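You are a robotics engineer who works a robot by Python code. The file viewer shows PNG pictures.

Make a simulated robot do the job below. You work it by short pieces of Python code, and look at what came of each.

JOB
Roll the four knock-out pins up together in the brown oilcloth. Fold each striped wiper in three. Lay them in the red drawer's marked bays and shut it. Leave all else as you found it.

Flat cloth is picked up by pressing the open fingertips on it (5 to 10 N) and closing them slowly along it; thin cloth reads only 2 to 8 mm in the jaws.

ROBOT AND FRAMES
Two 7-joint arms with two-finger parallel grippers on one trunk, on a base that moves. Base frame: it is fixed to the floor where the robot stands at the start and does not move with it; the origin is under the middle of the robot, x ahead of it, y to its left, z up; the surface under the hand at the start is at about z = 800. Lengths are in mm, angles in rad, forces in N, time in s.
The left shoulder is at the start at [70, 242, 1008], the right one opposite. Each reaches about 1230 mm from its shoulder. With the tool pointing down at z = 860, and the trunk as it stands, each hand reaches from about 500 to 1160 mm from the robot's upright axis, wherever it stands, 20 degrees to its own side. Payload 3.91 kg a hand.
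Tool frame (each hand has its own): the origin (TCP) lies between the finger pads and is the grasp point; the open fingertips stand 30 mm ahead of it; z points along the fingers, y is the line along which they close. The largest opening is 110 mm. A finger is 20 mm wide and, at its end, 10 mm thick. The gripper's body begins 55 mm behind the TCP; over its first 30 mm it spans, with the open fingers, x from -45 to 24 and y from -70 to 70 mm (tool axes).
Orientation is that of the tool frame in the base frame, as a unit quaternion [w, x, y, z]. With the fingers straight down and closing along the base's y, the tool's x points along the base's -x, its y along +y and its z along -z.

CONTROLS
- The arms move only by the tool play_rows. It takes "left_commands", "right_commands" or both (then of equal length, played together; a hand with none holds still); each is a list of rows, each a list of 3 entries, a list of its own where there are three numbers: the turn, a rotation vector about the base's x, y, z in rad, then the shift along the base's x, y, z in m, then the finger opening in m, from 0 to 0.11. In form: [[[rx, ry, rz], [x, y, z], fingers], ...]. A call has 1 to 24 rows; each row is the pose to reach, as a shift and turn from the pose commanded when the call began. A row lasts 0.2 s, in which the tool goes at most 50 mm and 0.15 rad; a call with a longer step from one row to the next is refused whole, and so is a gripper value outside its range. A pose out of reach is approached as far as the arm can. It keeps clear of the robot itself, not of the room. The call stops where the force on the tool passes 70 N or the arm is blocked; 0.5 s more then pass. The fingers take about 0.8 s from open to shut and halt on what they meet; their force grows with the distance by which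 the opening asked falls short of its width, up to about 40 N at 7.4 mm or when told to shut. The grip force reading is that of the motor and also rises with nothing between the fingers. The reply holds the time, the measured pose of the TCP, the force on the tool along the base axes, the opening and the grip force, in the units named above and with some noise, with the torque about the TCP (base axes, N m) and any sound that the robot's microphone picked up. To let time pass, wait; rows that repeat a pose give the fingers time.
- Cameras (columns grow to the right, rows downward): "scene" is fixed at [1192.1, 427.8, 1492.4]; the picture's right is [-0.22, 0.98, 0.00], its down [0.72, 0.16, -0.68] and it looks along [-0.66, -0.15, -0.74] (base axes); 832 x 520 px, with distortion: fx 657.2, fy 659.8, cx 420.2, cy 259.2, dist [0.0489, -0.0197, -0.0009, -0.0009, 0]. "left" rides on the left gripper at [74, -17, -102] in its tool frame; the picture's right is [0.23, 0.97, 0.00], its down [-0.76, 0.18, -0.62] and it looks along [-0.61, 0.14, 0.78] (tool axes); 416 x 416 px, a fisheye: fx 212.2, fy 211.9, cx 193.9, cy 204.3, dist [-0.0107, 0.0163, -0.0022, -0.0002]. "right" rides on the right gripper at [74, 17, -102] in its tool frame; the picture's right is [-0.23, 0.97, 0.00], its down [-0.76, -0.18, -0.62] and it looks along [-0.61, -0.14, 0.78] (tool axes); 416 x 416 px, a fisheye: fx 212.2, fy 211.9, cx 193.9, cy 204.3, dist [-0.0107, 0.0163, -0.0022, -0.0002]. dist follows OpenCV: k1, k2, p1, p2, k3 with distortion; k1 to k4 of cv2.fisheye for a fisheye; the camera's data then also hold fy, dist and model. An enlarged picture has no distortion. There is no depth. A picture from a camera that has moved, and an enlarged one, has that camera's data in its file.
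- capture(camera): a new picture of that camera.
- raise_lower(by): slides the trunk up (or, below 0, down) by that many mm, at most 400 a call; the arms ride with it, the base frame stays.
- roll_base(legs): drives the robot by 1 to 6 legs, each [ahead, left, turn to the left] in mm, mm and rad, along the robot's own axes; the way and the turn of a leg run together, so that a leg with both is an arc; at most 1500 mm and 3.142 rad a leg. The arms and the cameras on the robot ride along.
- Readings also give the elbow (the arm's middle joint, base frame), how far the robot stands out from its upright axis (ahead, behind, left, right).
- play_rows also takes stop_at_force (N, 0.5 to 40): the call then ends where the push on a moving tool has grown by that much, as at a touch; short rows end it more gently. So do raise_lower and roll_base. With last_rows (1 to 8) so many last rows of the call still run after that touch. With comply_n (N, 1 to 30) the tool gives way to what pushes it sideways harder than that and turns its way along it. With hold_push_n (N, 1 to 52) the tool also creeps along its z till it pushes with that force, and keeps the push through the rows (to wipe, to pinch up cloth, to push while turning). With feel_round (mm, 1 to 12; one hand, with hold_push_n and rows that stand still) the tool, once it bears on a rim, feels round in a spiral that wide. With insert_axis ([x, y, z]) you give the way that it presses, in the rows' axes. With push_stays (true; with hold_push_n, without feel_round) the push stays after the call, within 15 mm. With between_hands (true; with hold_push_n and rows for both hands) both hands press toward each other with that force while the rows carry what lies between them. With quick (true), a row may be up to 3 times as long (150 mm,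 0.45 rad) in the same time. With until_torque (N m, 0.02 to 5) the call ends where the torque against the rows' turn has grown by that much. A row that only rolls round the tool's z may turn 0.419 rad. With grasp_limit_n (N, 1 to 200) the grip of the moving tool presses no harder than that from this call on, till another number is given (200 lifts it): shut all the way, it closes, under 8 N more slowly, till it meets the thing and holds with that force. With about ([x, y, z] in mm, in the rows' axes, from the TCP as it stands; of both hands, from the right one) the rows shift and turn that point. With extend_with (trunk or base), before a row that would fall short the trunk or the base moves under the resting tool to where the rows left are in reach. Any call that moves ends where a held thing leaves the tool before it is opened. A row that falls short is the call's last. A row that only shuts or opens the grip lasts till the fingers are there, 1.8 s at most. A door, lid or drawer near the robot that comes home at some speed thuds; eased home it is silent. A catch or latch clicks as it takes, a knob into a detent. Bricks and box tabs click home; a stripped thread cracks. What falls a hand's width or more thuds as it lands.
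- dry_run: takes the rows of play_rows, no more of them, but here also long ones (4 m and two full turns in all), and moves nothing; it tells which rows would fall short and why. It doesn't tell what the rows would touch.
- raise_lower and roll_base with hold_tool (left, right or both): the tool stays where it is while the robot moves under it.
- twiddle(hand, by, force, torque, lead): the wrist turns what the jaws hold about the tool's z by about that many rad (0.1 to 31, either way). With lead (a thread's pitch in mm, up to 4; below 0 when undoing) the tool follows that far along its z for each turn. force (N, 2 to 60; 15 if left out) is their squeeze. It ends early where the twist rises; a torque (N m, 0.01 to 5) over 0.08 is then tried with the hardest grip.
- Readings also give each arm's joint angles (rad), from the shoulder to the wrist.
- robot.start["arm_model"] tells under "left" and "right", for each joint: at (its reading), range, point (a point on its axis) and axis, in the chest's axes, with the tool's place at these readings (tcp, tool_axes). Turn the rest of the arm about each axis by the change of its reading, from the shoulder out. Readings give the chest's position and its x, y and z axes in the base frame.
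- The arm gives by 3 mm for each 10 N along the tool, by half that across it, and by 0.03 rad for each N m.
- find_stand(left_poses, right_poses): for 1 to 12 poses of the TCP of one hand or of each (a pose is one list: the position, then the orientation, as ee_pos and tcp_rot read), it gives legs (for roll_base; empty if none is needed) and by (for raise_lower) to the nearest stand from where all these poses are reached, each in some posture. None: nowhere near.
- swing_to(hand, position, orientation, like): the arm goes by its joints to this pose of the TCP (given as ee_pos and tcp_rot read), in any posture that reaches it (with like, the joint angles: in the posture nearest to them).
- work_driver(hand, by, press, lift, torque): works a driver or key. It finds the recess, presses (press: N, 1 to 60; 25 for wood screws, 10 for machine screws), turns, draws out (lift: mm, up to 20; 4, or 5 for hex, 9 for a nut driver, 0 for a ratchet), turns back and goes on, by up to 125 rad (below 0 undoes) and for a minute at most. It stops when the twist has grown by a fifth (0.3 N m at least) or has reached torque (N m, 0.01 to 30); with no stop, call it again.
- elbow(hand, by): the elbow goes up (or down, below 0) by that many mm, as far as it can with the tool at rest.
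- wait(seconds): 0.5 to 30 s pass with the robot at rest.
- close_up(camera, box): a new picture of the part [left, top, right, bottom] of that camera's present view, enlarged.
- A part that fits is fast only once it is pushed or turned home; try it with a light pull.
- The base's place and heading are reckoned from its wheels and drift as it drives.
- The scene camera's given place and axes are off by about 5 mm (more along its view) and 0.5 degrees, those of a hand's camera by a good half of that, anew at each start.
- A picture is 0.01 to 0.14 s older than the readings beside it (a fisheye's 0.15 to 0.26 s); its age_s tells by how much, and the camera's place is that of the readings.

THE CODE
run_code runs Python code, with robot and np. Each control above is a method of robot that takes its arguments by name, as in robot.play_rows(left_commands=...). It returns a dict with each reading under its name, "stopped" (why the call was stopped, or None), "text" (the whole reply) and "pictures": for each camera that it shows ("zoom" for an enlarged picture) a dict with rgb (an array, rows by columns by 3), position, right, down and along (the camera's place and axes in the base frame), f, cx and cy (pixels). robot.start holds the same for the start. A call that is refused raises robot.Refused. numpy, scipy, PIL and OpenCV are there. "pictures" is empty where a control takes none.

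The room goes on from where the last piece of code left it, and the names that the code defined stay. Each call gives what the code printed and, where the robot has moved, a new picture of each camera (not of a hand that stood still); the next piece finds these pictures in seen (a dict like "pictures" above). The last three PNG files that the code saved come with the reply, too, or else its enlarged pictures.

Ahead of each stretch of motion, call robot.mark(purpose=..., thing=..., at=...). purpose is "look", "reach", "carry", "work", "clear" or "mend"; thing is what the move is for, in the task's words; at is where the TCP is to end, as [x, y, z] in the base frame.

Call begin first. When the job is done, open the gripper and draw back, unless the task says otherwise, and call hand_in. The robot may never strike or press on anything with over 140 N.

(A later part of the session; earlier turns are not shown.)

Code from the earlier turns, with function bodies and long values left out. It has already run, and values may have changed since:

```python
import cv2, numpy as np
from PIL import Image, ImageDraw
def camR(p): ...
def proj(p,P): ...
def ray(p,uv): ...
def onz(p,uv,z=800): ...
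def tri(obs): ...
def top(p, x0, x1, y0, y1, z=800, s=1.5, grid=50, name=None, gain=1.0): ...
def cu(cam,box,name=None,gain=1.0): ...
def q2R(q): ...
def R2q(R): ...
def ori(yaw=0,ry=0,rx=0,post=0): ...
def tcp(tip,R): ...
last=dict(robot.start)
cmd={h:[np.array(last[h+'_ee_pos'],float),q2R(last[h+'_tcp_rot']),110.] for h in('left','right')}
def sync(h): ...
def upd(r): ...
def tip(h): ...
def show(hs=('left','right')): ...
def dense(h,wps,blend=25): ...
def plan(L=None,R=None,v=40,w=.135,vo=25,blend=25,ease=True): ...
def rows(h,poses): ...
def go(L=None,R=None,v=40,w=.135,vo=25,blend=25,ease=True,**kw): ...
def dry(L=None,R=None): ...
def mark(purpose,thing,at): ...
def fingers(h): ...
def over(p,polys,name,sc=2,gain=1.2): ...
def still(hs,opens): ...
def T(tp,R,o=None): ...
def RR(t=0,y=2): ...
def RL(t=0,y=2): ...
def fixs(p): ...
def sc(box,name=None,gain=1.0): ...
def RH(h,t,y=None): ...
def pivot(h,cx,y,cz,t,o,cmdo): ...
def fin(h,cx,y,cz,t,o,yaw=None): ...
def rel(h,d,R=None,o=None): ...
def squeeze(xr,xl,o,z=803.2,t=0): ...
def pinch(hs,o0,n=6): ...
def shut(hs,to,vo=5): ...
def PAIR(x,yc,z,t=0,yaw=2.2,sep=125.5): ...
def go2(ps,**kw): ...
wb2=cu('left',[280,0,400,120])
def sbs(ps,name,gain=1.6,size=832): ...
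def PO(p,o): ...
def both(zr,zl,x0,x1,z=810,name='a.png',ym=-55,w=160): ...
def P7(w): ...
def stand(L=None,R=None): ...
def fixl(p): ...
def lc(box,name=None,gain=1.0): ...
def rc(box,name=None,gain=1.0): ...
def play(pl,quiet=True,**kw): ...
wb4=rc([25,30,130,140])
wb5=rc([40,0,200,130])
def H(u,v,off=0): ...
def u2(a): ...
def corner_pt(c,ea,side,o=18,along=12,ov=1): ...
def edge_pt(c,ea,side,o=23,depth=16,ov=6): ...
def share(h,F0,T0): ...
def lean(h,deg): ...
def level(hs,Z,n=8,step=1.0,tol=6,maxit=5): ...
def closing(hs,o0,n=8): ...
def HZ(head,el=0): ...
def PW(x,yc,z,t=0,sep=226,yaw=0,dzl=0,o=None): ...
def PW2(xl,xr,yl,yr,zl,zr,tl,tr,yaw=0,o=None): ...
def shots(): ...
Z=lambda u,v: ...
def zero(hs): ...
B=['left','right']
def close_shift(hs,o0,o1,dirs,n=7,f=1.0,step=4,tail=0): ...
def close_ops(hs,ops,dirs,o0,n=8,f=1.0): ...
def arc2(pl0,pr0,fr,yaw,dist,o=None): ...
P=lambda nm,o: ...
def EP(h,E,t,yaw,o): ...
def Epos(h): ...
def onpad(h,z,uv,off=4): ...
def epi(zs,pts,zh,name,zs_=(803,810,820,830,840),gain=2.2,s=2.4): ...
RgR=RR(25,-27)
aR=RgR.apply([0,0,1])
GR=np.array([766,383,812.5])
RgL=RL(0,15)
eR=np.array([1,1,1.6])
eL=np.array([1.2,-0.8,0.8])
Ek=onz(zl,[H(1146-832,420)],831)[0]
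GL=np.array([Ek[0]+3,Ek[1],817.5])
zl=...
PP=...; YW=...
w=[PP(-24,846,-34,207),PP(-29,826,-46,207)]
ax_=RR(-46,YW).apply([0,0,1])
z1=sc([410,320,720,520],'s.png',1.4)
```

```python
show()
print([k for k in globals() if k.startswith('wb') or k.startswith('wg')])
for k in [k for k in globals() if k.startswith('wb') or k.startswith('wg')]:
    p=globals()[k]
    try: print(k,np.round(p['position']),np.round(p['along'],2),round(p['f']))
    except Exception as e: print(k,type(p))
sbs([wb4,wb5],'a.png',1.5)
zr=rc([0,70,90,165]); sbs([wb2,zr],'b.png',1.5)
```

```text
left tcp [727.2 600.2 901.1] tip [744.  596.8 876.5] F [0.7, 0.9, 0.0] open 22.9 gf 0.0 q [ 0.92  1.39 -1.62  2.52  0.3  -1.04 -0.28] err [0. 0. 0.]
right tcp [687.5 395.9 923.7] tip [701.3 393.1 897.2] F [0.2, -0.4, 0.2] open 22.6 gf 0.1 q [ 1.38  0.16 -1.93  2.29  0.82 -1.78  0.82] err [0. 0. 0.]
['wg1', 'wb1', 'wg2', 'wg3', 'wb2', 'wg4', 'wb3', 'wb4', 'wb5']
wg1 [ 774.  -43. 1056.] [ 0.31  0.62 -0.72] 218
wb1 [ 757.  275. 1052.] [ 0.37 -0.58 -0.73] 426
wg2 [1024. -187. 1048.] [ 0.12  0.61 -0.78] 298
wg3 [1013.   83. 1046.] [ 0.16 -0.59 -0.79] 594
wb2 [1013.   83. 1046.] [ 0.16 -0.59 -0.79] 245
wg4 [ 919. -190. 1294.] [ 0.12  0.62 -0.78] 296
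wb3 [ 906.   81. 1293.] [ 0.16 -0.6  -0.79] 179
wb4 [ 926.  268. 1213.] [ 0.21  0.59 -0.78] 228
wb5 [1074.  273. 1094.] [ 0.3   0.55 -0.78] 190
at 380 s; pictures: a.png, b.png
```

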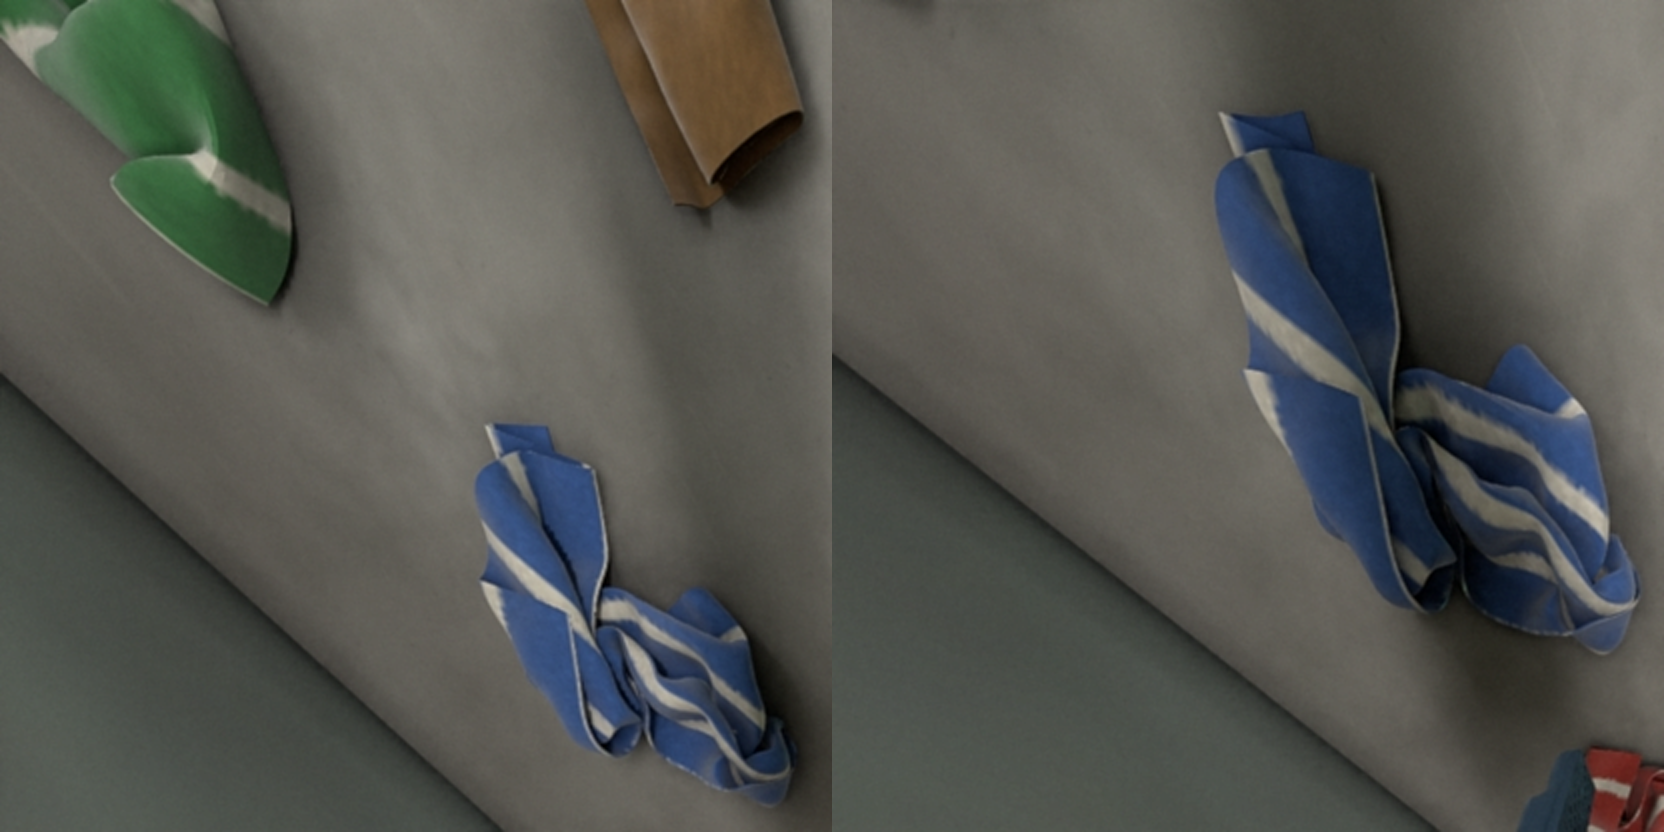

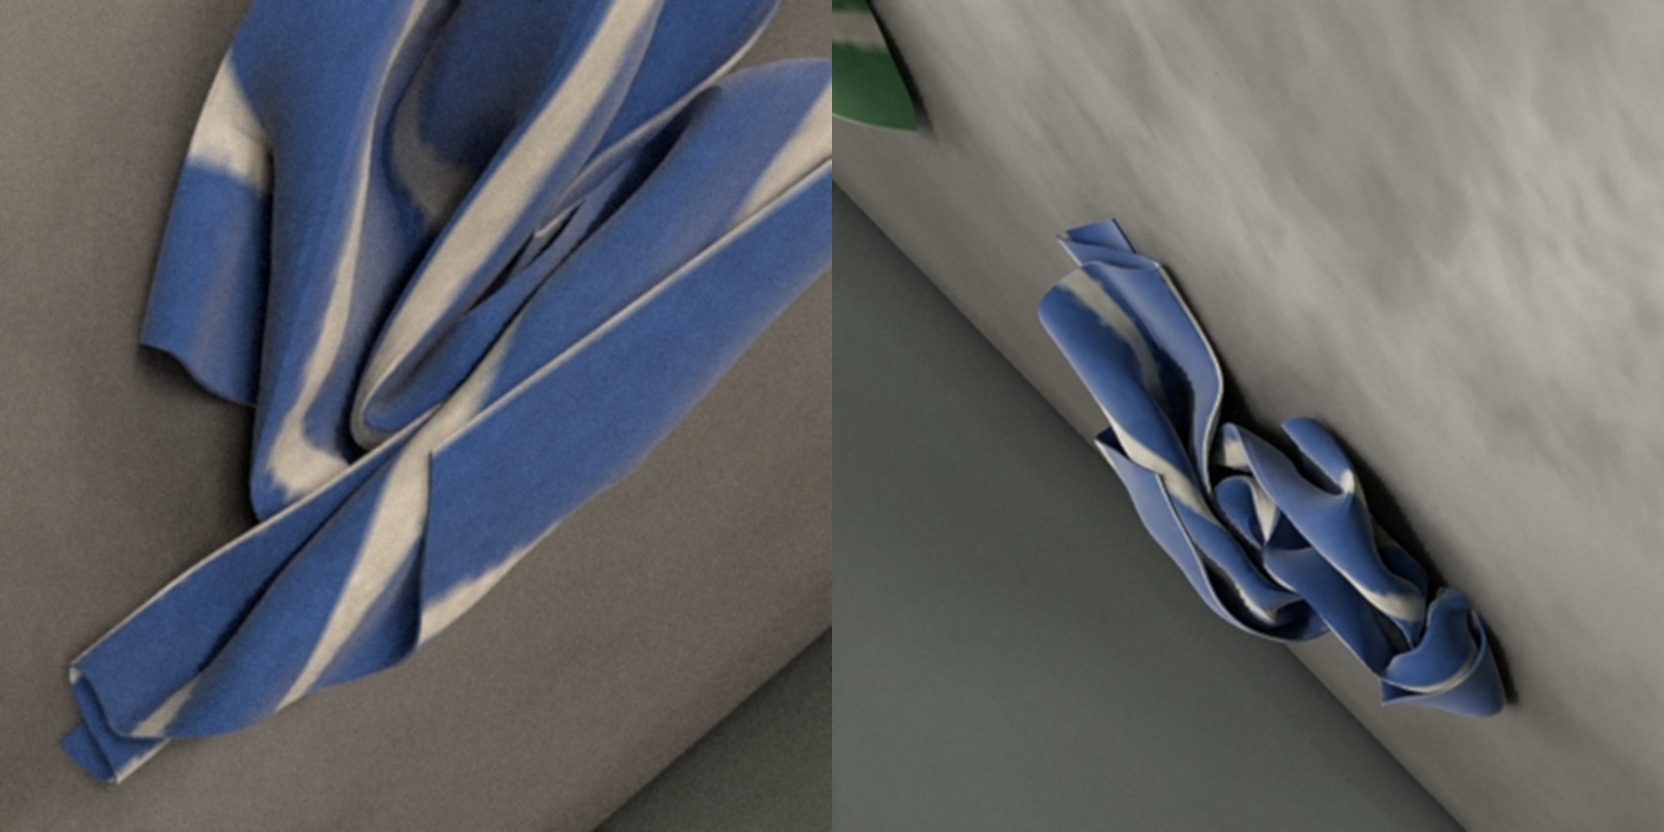

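```python
wb6=zr
P('C1',tri([(wb5,H(1360,398,832)),(wb4,H(568,615)),(wb2,H(430,452)),(wb6,H(1160,475,832))]))
P('short edge stripe',tri([(wb5,H(1245,372,832)),(wb4,H(482,581)),(wb2,H(418,648)),(wb6,H(1095,440,832))]))
P('short edge stripe-',tri([(wb5,H(1270,376,832)),(wb2,H(421,610))]))
P('C2',tri([(wb5,H(1373,172,832)),(wb4,H(595,467)),(wb2,H(72,664)),(wb6,H(1160,265,832))]))
P('C3?',tri([(wb5,H(1305,112,832)),(wb4,H(547,427)),(wb2,H(62,742)),(wb6,H(1114,219,832))]))
P('C4',tri([(wb5,H(1220,114,832)),(wb4,H(486,426)),(wb2,H(113,781)),(wb6,H(1058,238,832))]))
def big(p,name,gain=1.6,s=1100): Image.fromarray(cv2.resize(np.clip(p['rgb']*float(gain),0,255).astype(np.uint8),(s,s),interpolation=cv2.INTER_CUBIC)).save(name)
a=top(wb5,1080,1290,70,340,z=825,s=3.4,grid=20,gain=1.7); b=top(wb2,1080,1290,70,300,z=825,s=3.4,grid=20,gain=1.6)
Image.fromarray(np.hstack([a,b])).save('a.png')
```

```text
C1 [1169.8  178.3  844. ] [1.2, 3.0, 4.8, 3.4]
short edge stripe [1207.9  148.1  843.3] [0.9, 2.8, 5.3, 4.5]
short edge stripe- [1201.1  151.3  838.6] [0.3, 0.3]
C2 [1124.   119.9  799.1] [0.1, 2.8, 4.9, 3.1]
C3? [1137.8   96.8  796.5] [0.7, 3.2, 5.6, 3.4]
C4 [1163.    90.3  810.3] [0.6, 3.3, 7.0, 4.3]
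at 380 s; pictures: a.png
```

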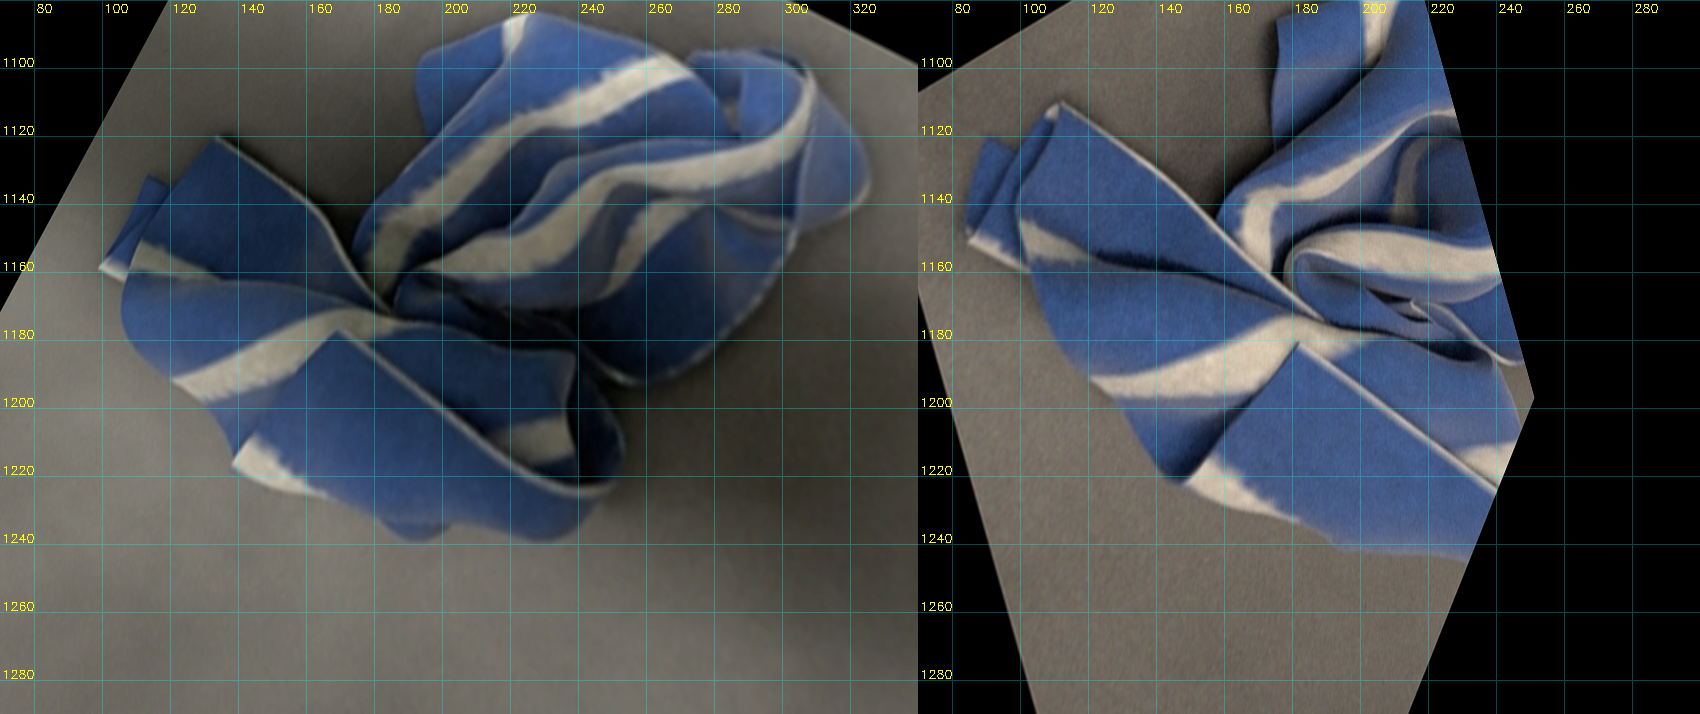

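```python
print([k for k in last])
print(last.get('base_pos'),last.get('base'),last['text'][:1500])
```

```text
['stopped', 'text', 'clock', 'left_ee_pos', 'left_tcp_rot', 'left_ft_force', 'left_ft_torque', 'left_opening', 'left_gripper_force', 'left_joint angles', 'left_elbow', 'right_ee_pos', 'right_tcp_rot', 'right_ft_force', 'right_ft_torque', 'right_opening', 'right_gripper_force', 'right_joint angles', 'right_elbow', 'trunk travel left (down, up)', 'robot x, y, heading', 'stands out', 'chest position', 'chest axes', 'pictures', 'arm_model', "right joints allow a turn about the tool's z of", 'left_mean force', 'right_mean force', 'stopped in row 4 (right hand)', "left joints allow a turn about the tool's z of", 'stopped in row 2 (right hand)', 'stopped in row 2 (left hand)', 'stopped in row 4 (left hand)', 'stopped in row 1 (right hand)', 'stopped in row 11 (left hand)', 'stopped in row 5 (left hand)', 'heard', 'stops so far', 'stopped in row 5 (right hand)', 'right hand out of reach, approached as far as the arm can', 'left hand out of reach, approached as far as the arm can']
None None clock: 380.4
left_ee_pos: [727.2, 600.2, 901.1]
left_tcp_rot: [0.232, 0.738, 0.604, 0.19]
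left_ft_force: [0.7, 0.9, 0.0]
left_ft_torque: [-0.06, 0.08, -0.05]
left_opening: 22.9
left_gripper_force: 0.0
left_joint angles: [0.916, 1.389, -1.623, 2.525, 0.297, -1.04, -0.281]
left_elbow: [431.0, 1055.0, 1222.0]
left hand out of reach, approached as far as the arm can: row 5 (row 5: joint 4 at its end (1 is at the shoulder); short by 24.0 mm and 0.122 rad)
right_ee_pos: [687.5, 395.9, 923.7]
right_tcp_rot: [0.153, -0.615, 0.751, -0.188]
right_ft_force: [0.2, -0.4, 0.2]
right_ft_torque: [0.06, 0.04, 0.03]
right_opening: 22.6
right_gripper_force: 0.1
right_joint angles: [1.375, 0.162, -1.934, 2.29, 0.822, -1.777, 0.817]
right_elbow: [852.0, -8.0, 1188.0]
left joints allow a turn about the tool's z of: [2.793, -3.316]
right joints allow a turn about the tool's z of: [2.443, -3.665]
trunk travel left (down, up): [-751.0, 189.0]
robot x, y, heading: [255.6, 289.1, 0.004]
stands out: [700.0, 270.0, 850.0, 390.0]
chest position: [264.2, 292.4, 1305.2]
chest axes: [[1.0, 0.0, -0.0069], [0.0, 1.0, -0.0039], [0.0069, 0.0039, 1.0]]
stops so far: 1, the hardest at 140 N
at 380 s; pictures: none, as the robot has not moved
```

```python
mark('reach','blue striped wiper',last['right_ee_pos'])
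r=upd(robot.roll_base(legs=[[-125,-84,0]],hold_tool='both')); print(r['stopped'],last['robot x, y, heading'],last['chest position'])
for h in B: sync(h)
show()
C1=np.array([1169.8,178.3,843]); 
for hd in (40,51):
    Rg=RR(-55,hd); a_=Rg.apply([0,0,1]); G=C1+14*u2(-39)+14*a_
    dry(R=[T([900,250,950],RR(-35,15)),T(G-70*a_,Rg),T(G,Rg),T(G+[0,0,120],RR(-35,35)),T([900,230,1200],RR(0,0)),T([830,230,1285],RR(0,0))])
```

```text
None [127.2, 199.1, 0.006] [137.9, 207.3, 1305.3]
left tcp [724.6 600.1 901.2] tip [741.5 596.7 876.6] F [0.2, 0.7, 0.1] open 22.9 gf 0.1 q [ 1.04  1.4  -1.58  2.27  0.59 -0.84 -0.54] err [0. 0. 0.]
right tcp [685.3 395.9 924.1] tip [699.2 393.  897.6] F [-0.4, -0.4, 0.5] open 22.6 gf 0.0 q [ 1.41  0.1  -1.86  1.98  0.88 -1.64  0.6 ] err [0. 0. 0.]
every row is in reach
every row is in reach
at 384 s; pictures: scene
```

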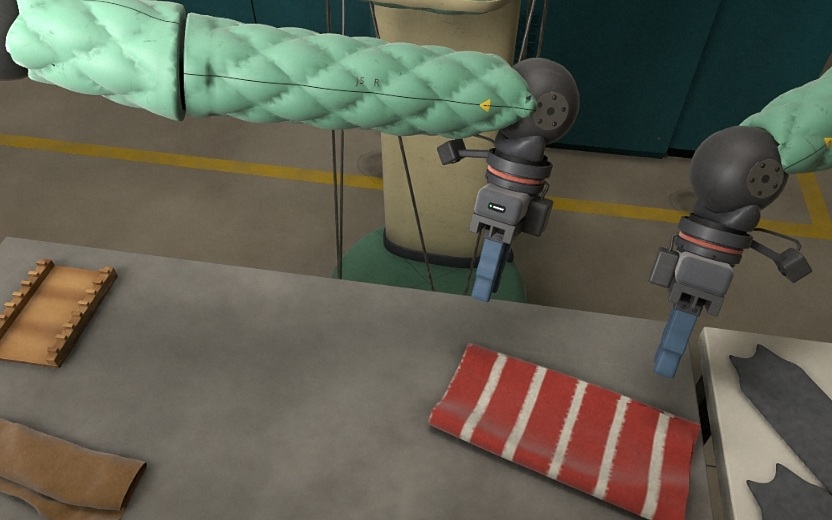

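```python
Rg=RR(-55,48); a_=Rg.apply([0,0,1]); G=C1+14*u2(-39)+14*a_
w=[T([900,260,950],RR(-38,15),24),T(G-110*a_+[0,0,15],RR(-52,43),24),T(G-52*a_,Rg,24)]
mark('reach','blue striped wiper',tcp(G,Rg))
go(R=w,v=[45,42,22],blend=50)
show(['right']); print(last['right_elbow'])
zr=rc([130,80,270,220]); big(zr,'a.png',1.7)
```

```text
right tcp [1143.5  127.3  882.4] tip [1160.   145.5  865.1] F [2.4, -0.7, 0.9] open 22.6 gf 0.1 q [ 1.61  0.4  -2.32  1.25  0.92  0.11 -0.68] err [ 0.1 -0.8  0.4]
[708.0, -227.0, 1302.0]
at 388 s; pictures: scene, right, a.png
```

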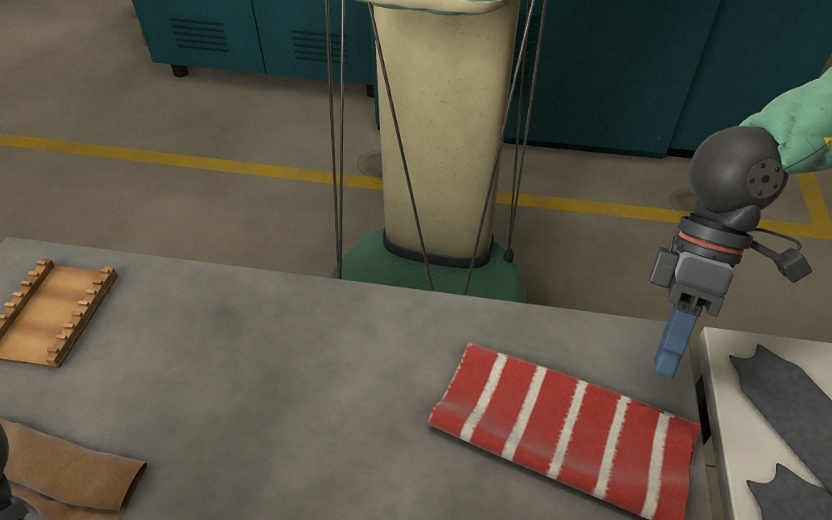

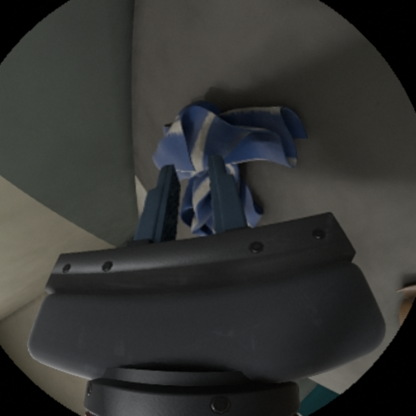

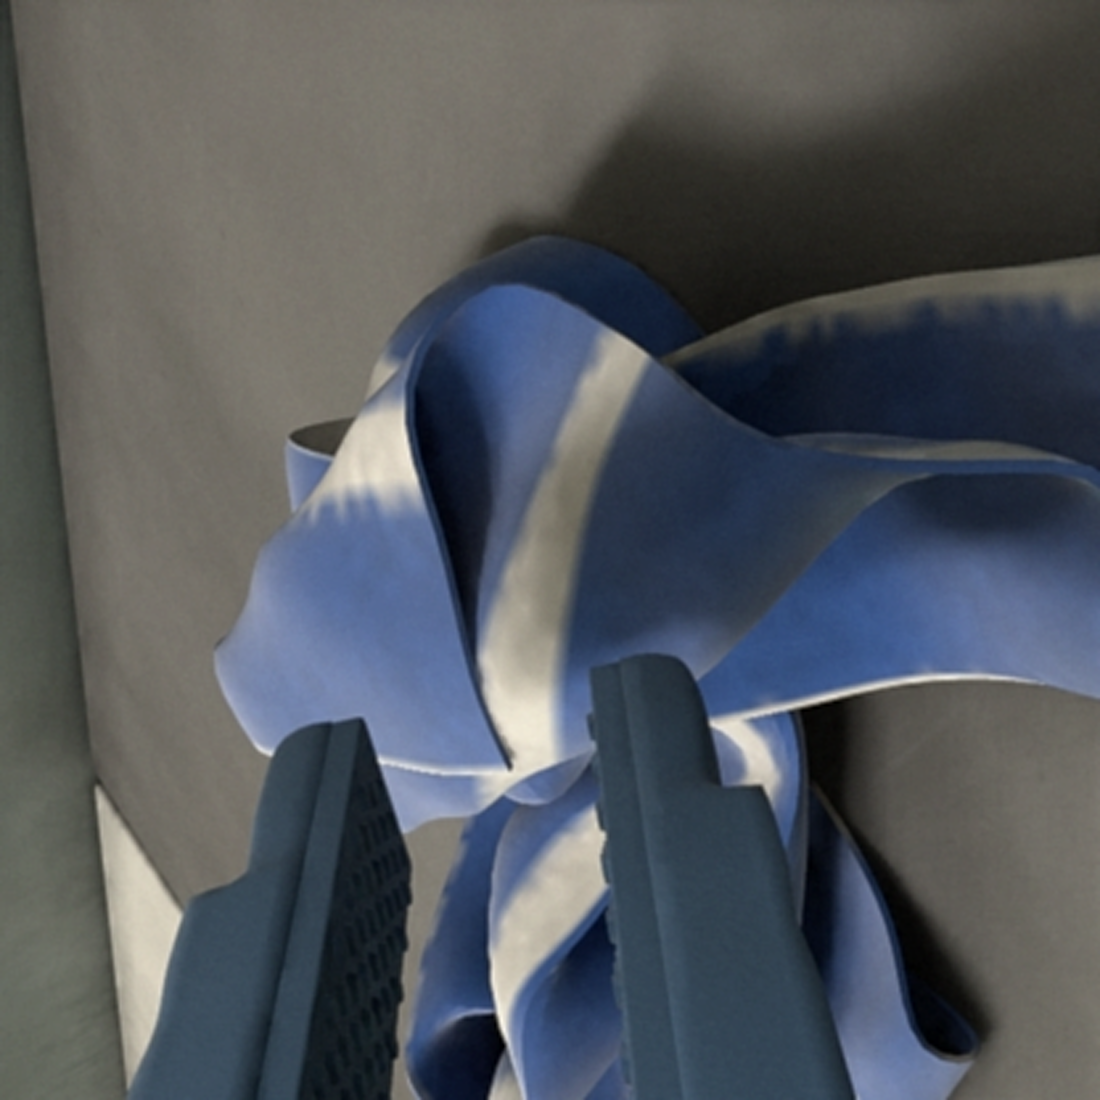

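```python
def Gp(u,v,s=1100): k=416/s; return ((u+.5)*k-.5,(v+.5)*k-.5)
wb7=zr
P('C1',tri([(wb7,Gp(512,768)),(wb5,H(1360,398,832))])); P('C1',tri([(wb7,Gp(512,768)),(wb2,H(430,452))])); P('C1',tri([(wb7,Gp(512,768)),(wb6,H(1160,475,832))]))
P('st-',tri([(wb7,Gp(425,500)),(wb5,H(1270,376,832))])); P('st-',tri([(wb7,Gp(425,500)),(wb2,H(421,610))]))
P('ridge st end',tri([(wb7,Gp(655,357)),(wb5,H(1234,273,832))])); P('ridge st end',tri([(wb7,Gp(655,357)),(wb2,H(275,712))]))
epi(wb5,[H(1360-832,398),H(1335-832,391),H(1305-832,383),H(1270-832,376),H(1355-832,378),H(1320-832,350),H(1285-832,322)],wb7,'b.png',zs_=(810,820,830,840,850),gain=1.7)
```

```text
C1 [1166.4  179.4  849.6] [0.8, 0.8]
C1 [1162.6  170.7  852. ] [2.0, 2.0]
C1 [1166.   181.6  848.2] [0.1, 0.1]
st- [1195.1  157.1  850. ] [0.1, 0.1]
st- [1189.4  146.4  854.5] [1.8, 1.8]
ridge st end [1186.5  126.8  835.1] [0.5, 0.5]
ridge st end [1181.   117.9  840.6] [1.8, 1.8]
0 [1182.3  164.1  810. ] [1170.9  175.6  840. ]
1 [1191.3  156.5  810. ] [1178.9  168.8  840. ]
2 [1202.   147.7  810. ] [1188.5  160.9  840. ]
3 [1215.1  138.   810. ] [1200.2  152.3  840. ]
4 [1178.5  158.4  810. ] [1167.4  170.5  840. ]
5 [1185.3  144.6  810. ] [1173.5  158.1  840. ]
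6 [1191.7  131.5  810. ] [1179.2  146.4  840. ]
at 388 s; pictures: b.png
```

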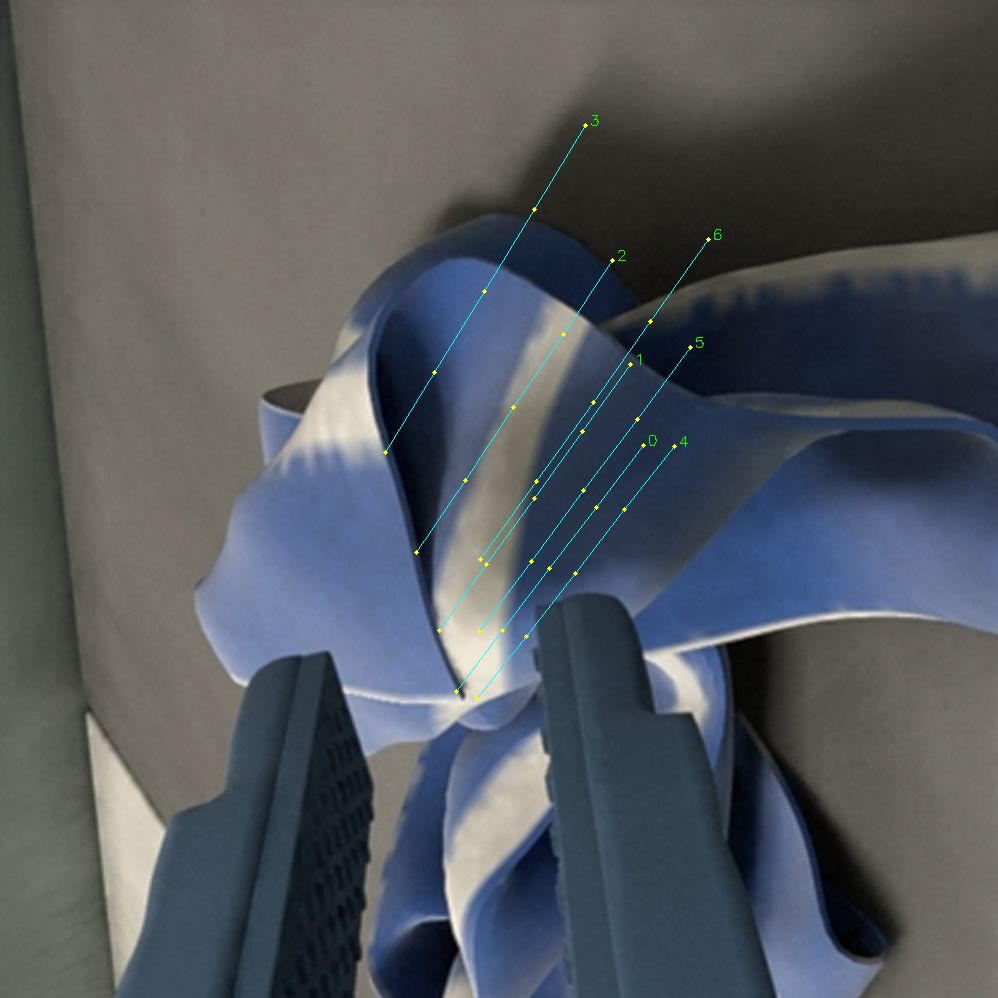

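```python
Rg=RR(-55,51); a_=Rg.apply([0,0,1]); nu=Rg.apply([0,-1,0]); print(a_,nu)
Ed=np.array([1182,165.5,850.]); G=Ed+14*a_+7.5*nu
go(R=[T(G-23*a_,Rg,23)],v=12)
show(['right'])
zr=rc([145,115,245,215]); big(zr,'a.png',1.7)
```

```text
[ 0.516  0.637 -0.574] [0.361 0.446 0.819]
right tcp [1164.1  144.1  878.4] tip [1179.5  163.2  861.2] F [2.4, -0.5, 0.8] open 22.6 gf 0.0 q [ 1.62  0.32 -2.41  1.15  0.85  0.22 -0.53] err [-0.5  0.1 -0.1]
at 389 s; pictures: scene, right, a.png
```

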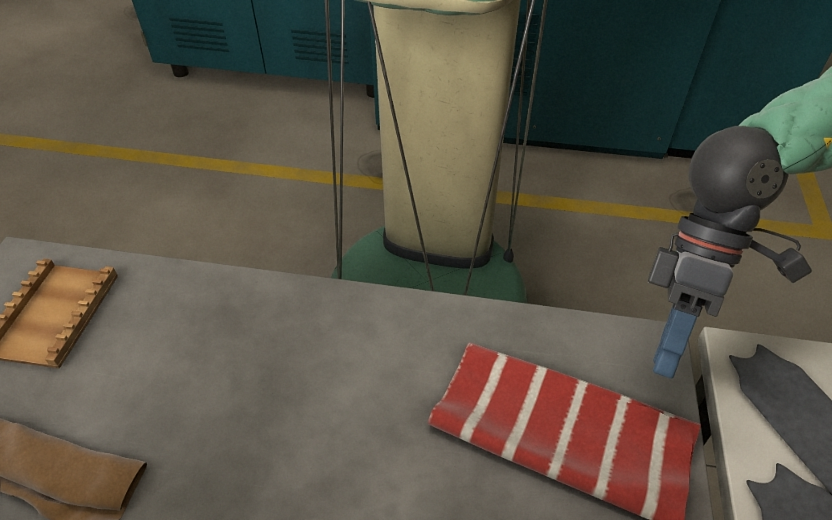

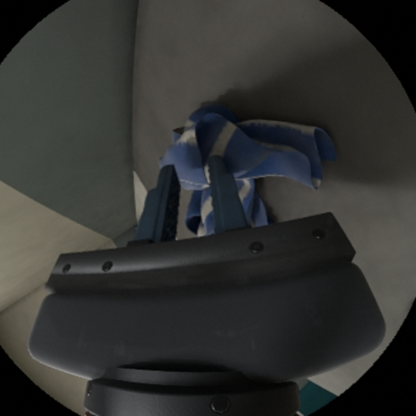

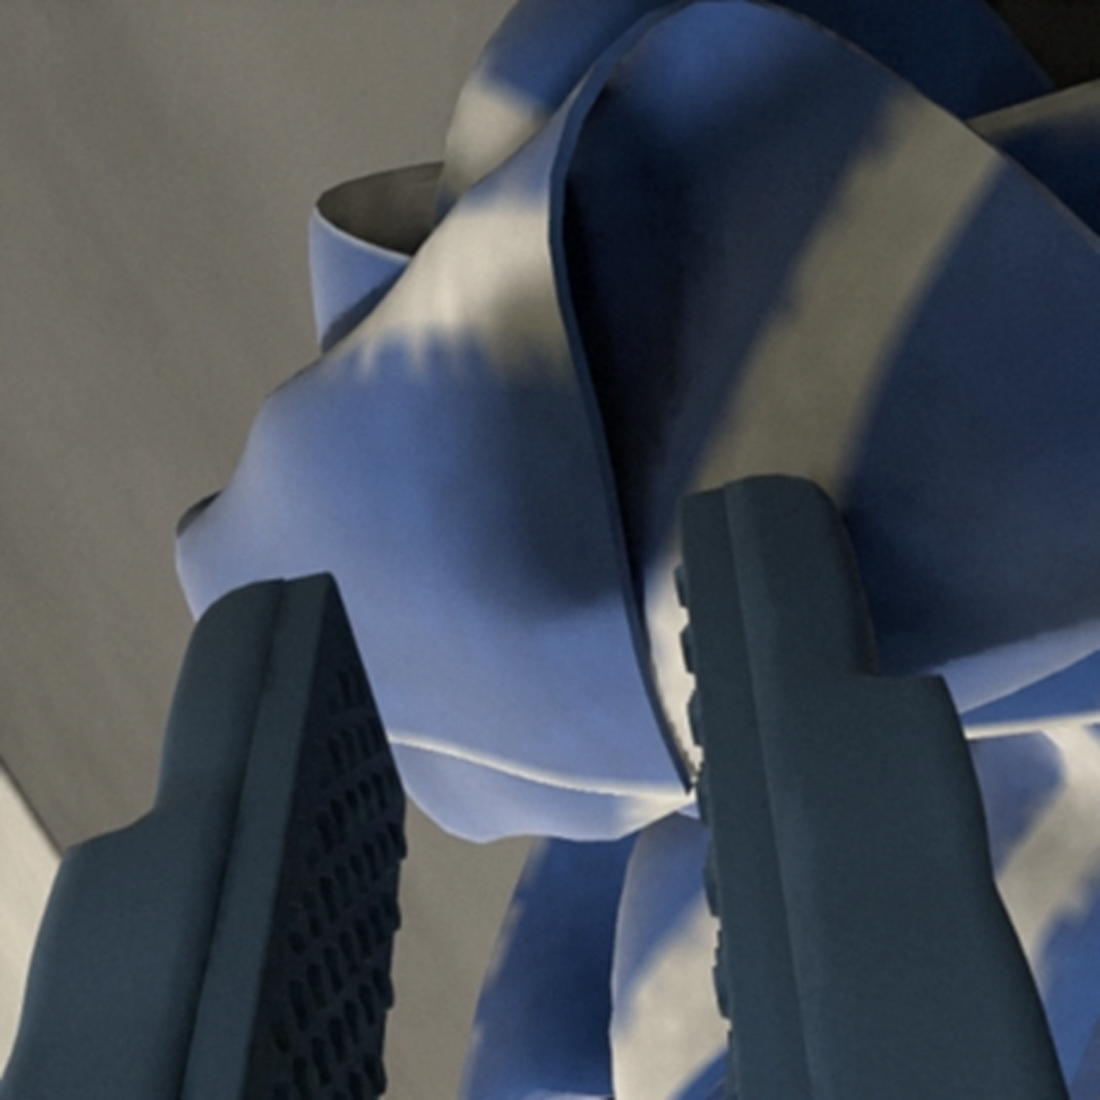

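```python
def intool(h,X): return np.round(q2R(last[h+'_tcp_rot']).inv().apply(np.array(X)-tip(h)),1)
for nm,a,b in [('C1',(512,768),(688,792)),('st-',(425,500),(582,385)),('ridge end',(655,357),(1003,158))]:
    X,e=tri([(wb7,Gp(*a)),(zr,Gp(*b))]); print(nm,X.round(1),e,intool('right',X))
X,e=tri([(wb5,H(1360,398,832)),(zr,Gp(688,792))]); print(X.round(1),e,intool('right',X))
X,e=tri([(wb5,H(1270,376,832)),(zr,Gp(582,385))]); print(X.round(1),e,intool('right',X))
```

```text
C1 [1166.8  187.9  846.1] [0.8, 0.8] [-25.3   6.1  17.9]
st- [1192.6  152.3  853.6] [1.0, 1.0] [17.1  6.3  4.1]
ridge end [1189.1  135.3  829.2] [0.9, 0.9] [25.2 35.   5.4]
[1166.5  179.8  850.9] [0.2, 0.2] [-20.5   5.9   9.7]
[1193.9  157.9  851.8] [0.4, 0.4] [14.6  4.8  9.4]
at 389 s; pictures: none, as the robot has not moved
```

```python
G2=tip('right')+Rg.apply([-3,-1.5,23])
go(R=[T(G2-19*a_,Rg,23),T(G2,Rg,23)],v=8,blend=2,ease=False)
zr=rc([145,115,245,215]); big(zr,'a.png',1.7,800)
show(['right'])
```

```text
right tcp [1173.3  161.4  866.5] tip [1188.7  180.5  849.3] F [1.9, -0.9, 0.7] open 22.6 gf 0.0 q [ 1.57  0.3  -2.35  1.09  0.69  0.21 -0.4 ] err [-0.8  0.1  0.1]
at 391 s; pictures: scene, right, a.png
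```

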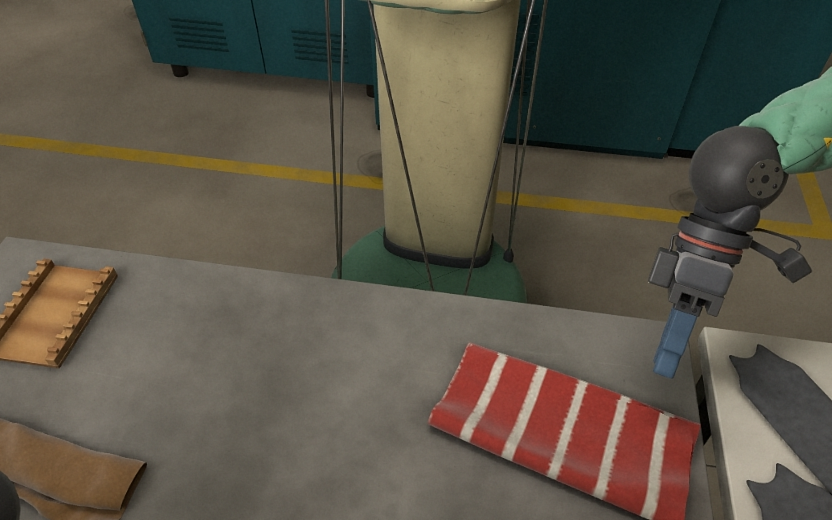

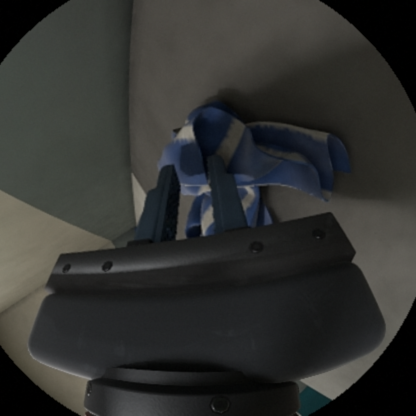

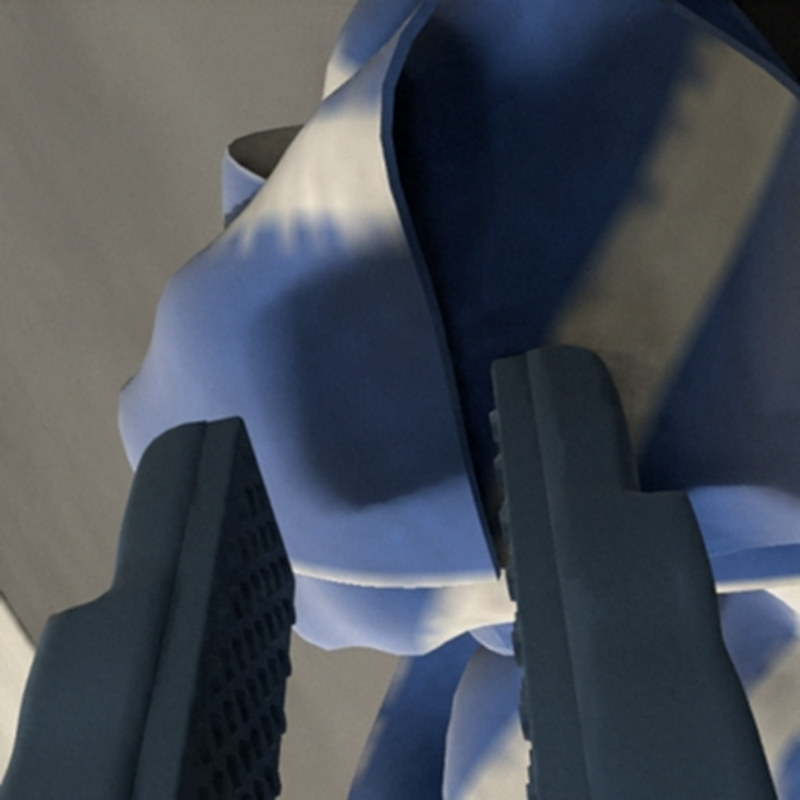

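```python
for z in (847,851,855):
    print(z,[ (onz(zr,Gp(*uv,800),z)[0].round(1),intool('right',onz(zr,Gp(*uv,800),z)[0])) for uv in [(497,578),(410,245),(388,150)]])
zr=rc([150,85,280,215]); big(zr,'a.png',2.0,1000)
```

```text
847 [(array([1175.4,  180.7,  847. ]), array([-10.5,   6.7,  -5.4])), (array([1202.7,  160.4,  847. ]), array([23.6,  5.7, -4.4])), (array([1209. ,  155.1,  847. ]), array([31.8,  5.7, -4.5]))]
851 [(array([1175.1,  172.2,  851. ]), array([ -5.3,   7.2, -13.3])), (array([1200.8,  153.1,  851. ]), array([ 26.6,   6.3, -12.3])), (array([1206.7,  148.2,  851. ]), array([ 34.3,   6.3, -12.4]))]
855 [(array([1174.9,  163.7,  855. ]), array([ -0.2,   7.8, -21.1])), (array([1198.9,  145.9,  855. ]), array([ 29.7,   6.9, -20.2])), (array([1204.4,  141.3,  855. ]), array([ 36.9,   6.9, -20.3]))]
at 391 s; pictures: a.png
```

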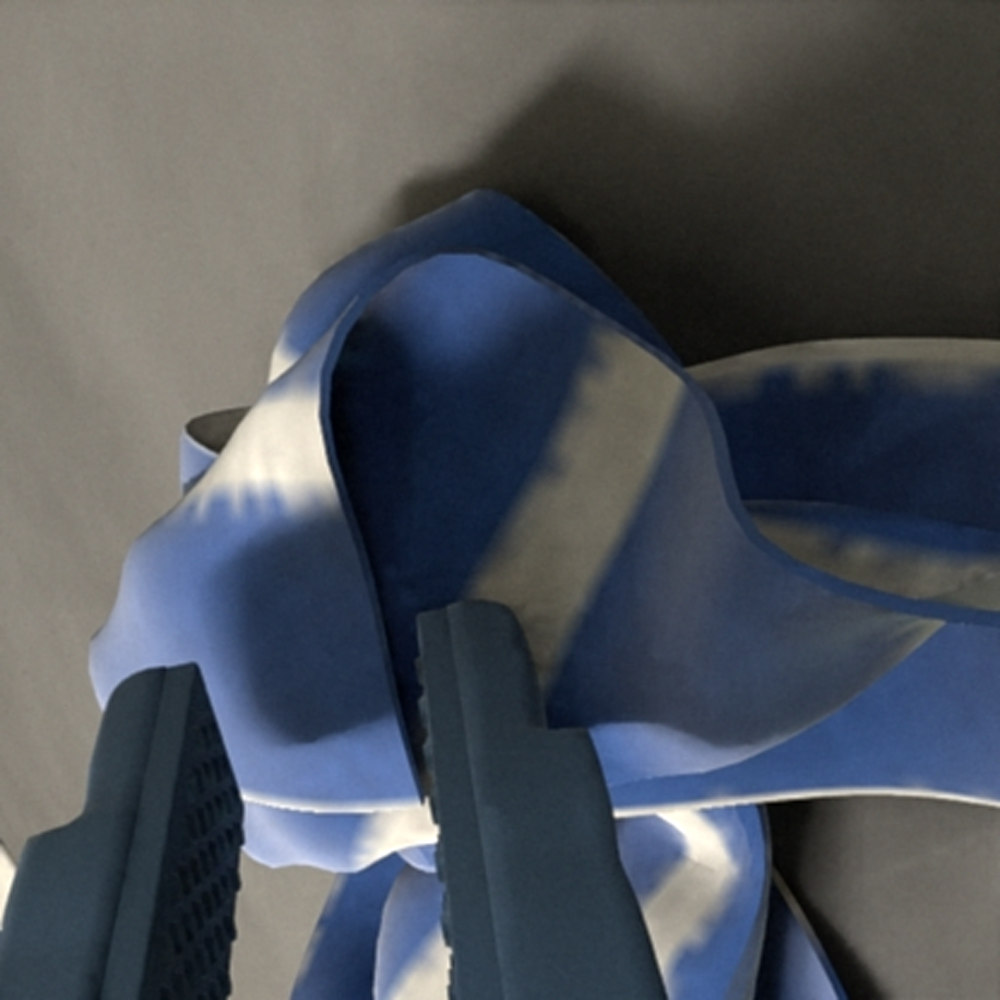

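```python
G3=tip('right')+Rg.apply([19,2,-17])
go(R=[T(tip('right')+Rg.apply([3,0,-13]),Rg,23),T(G3,Rg,27)],v=9,blend=4,ease=False)
wb8=zr
zr=rc([145,115,245,215]); big(zr,'a.png',2.0,1000)
show(['right'])
```

```text
right tcp [1178.5  137.3  874.6] tip [1193.8  156.5  857.3] F [2.0, -0.8, 0.5] open 26.6 gf 0.1 q [ 1.59  0.32 -2.38  1.08  0.67  0.25 -0.38] err [-0.  -0.5 -0. ]
at 392 s; pictures: scene, right, a.png
```

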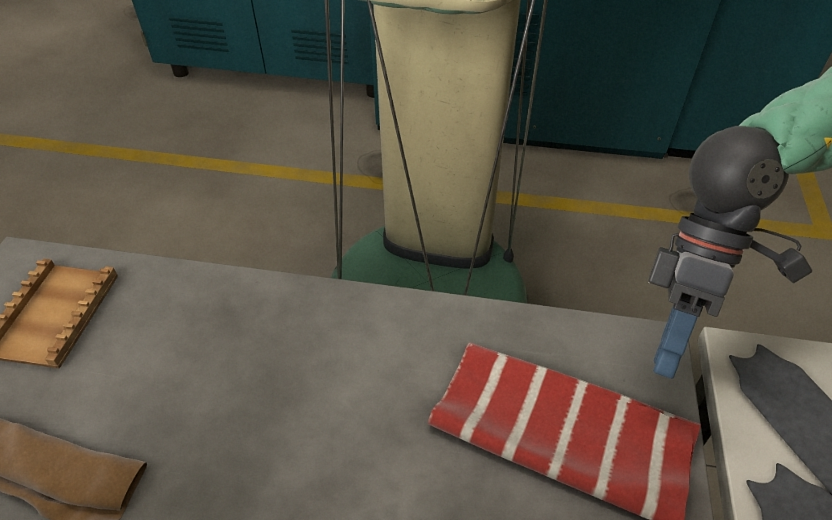

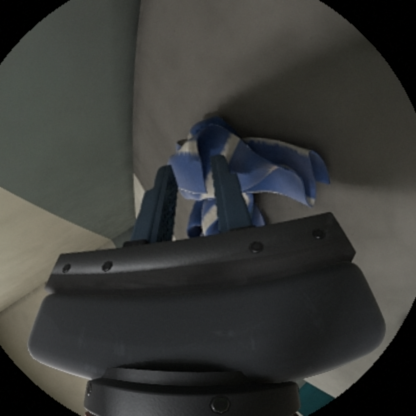

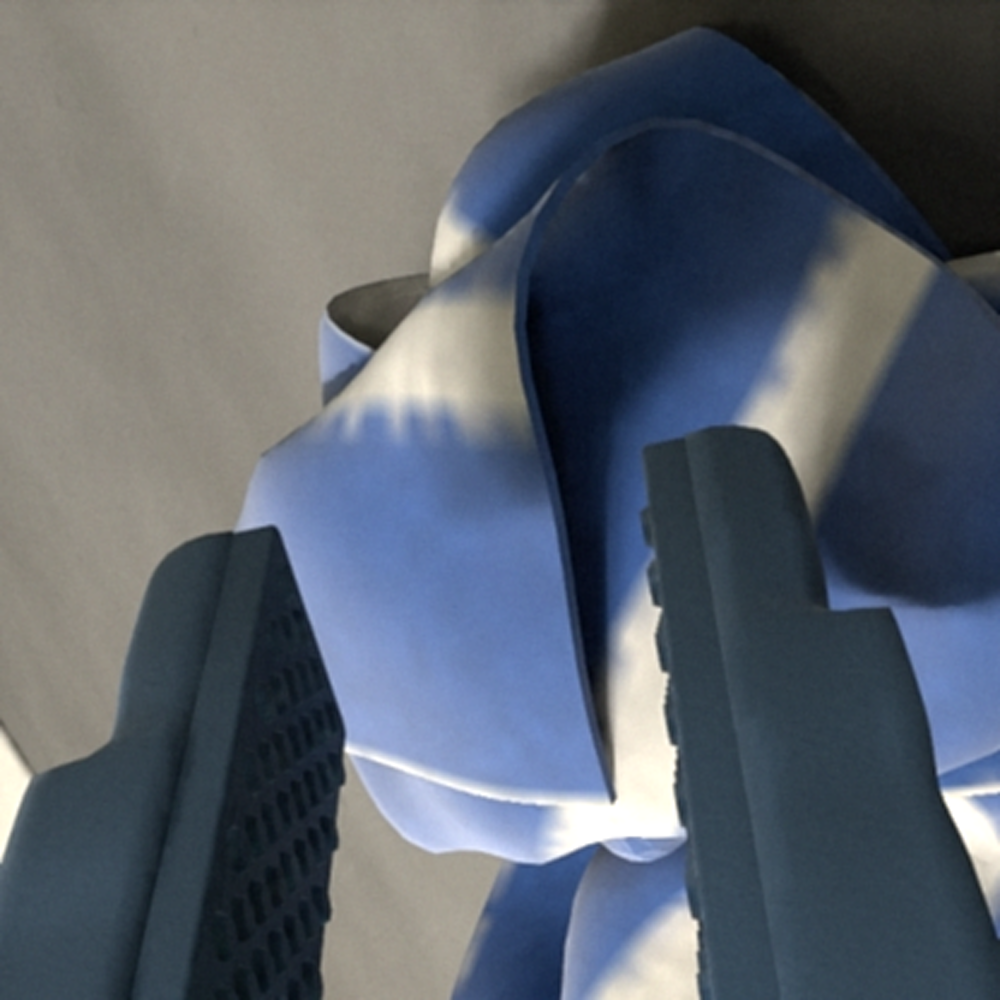

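```python
for z in (844,848,852):
    A=onz(zr,Gp(612,800,1000),z)[0]; S=onz(zr,Gp(540,445,1000),z)[0]; print(z,round(np.linalg.norm(A-S),1),intool('right',A),intool('right',S))
wb9=zr
G4=tip('right')+Rg.apply([-2,-1.5,27])
go(R=[T(G4,Rg,27)],v=8,ease=False)
zr=rc([145,115,245,215]); big(zr,'a.png',2.0,1000)
show(['right'])
```

```text
844 38.8 [-36.3   2.1  20.4] [ 2.4  3.4 18.3]
848 36.8 [-30.6   2.8  12.4] [ 6.1  4.  10.4]
852 34.8 [-24.8   3.6   4.4] [9.9 4.7 2.5]
right tcp [1190.6  156.2  860.3] tip [1205.9  175.4  843. ] F [2.2, -1.0, 0.7] open 26.6 gf 0.0 q [ 1.56  0.28 -2.36  1.01  0.59  0.26 -0.3 ] err [-0.6 -0.3  0. ]
at 393 s; pictures: scene, right, a.png
```

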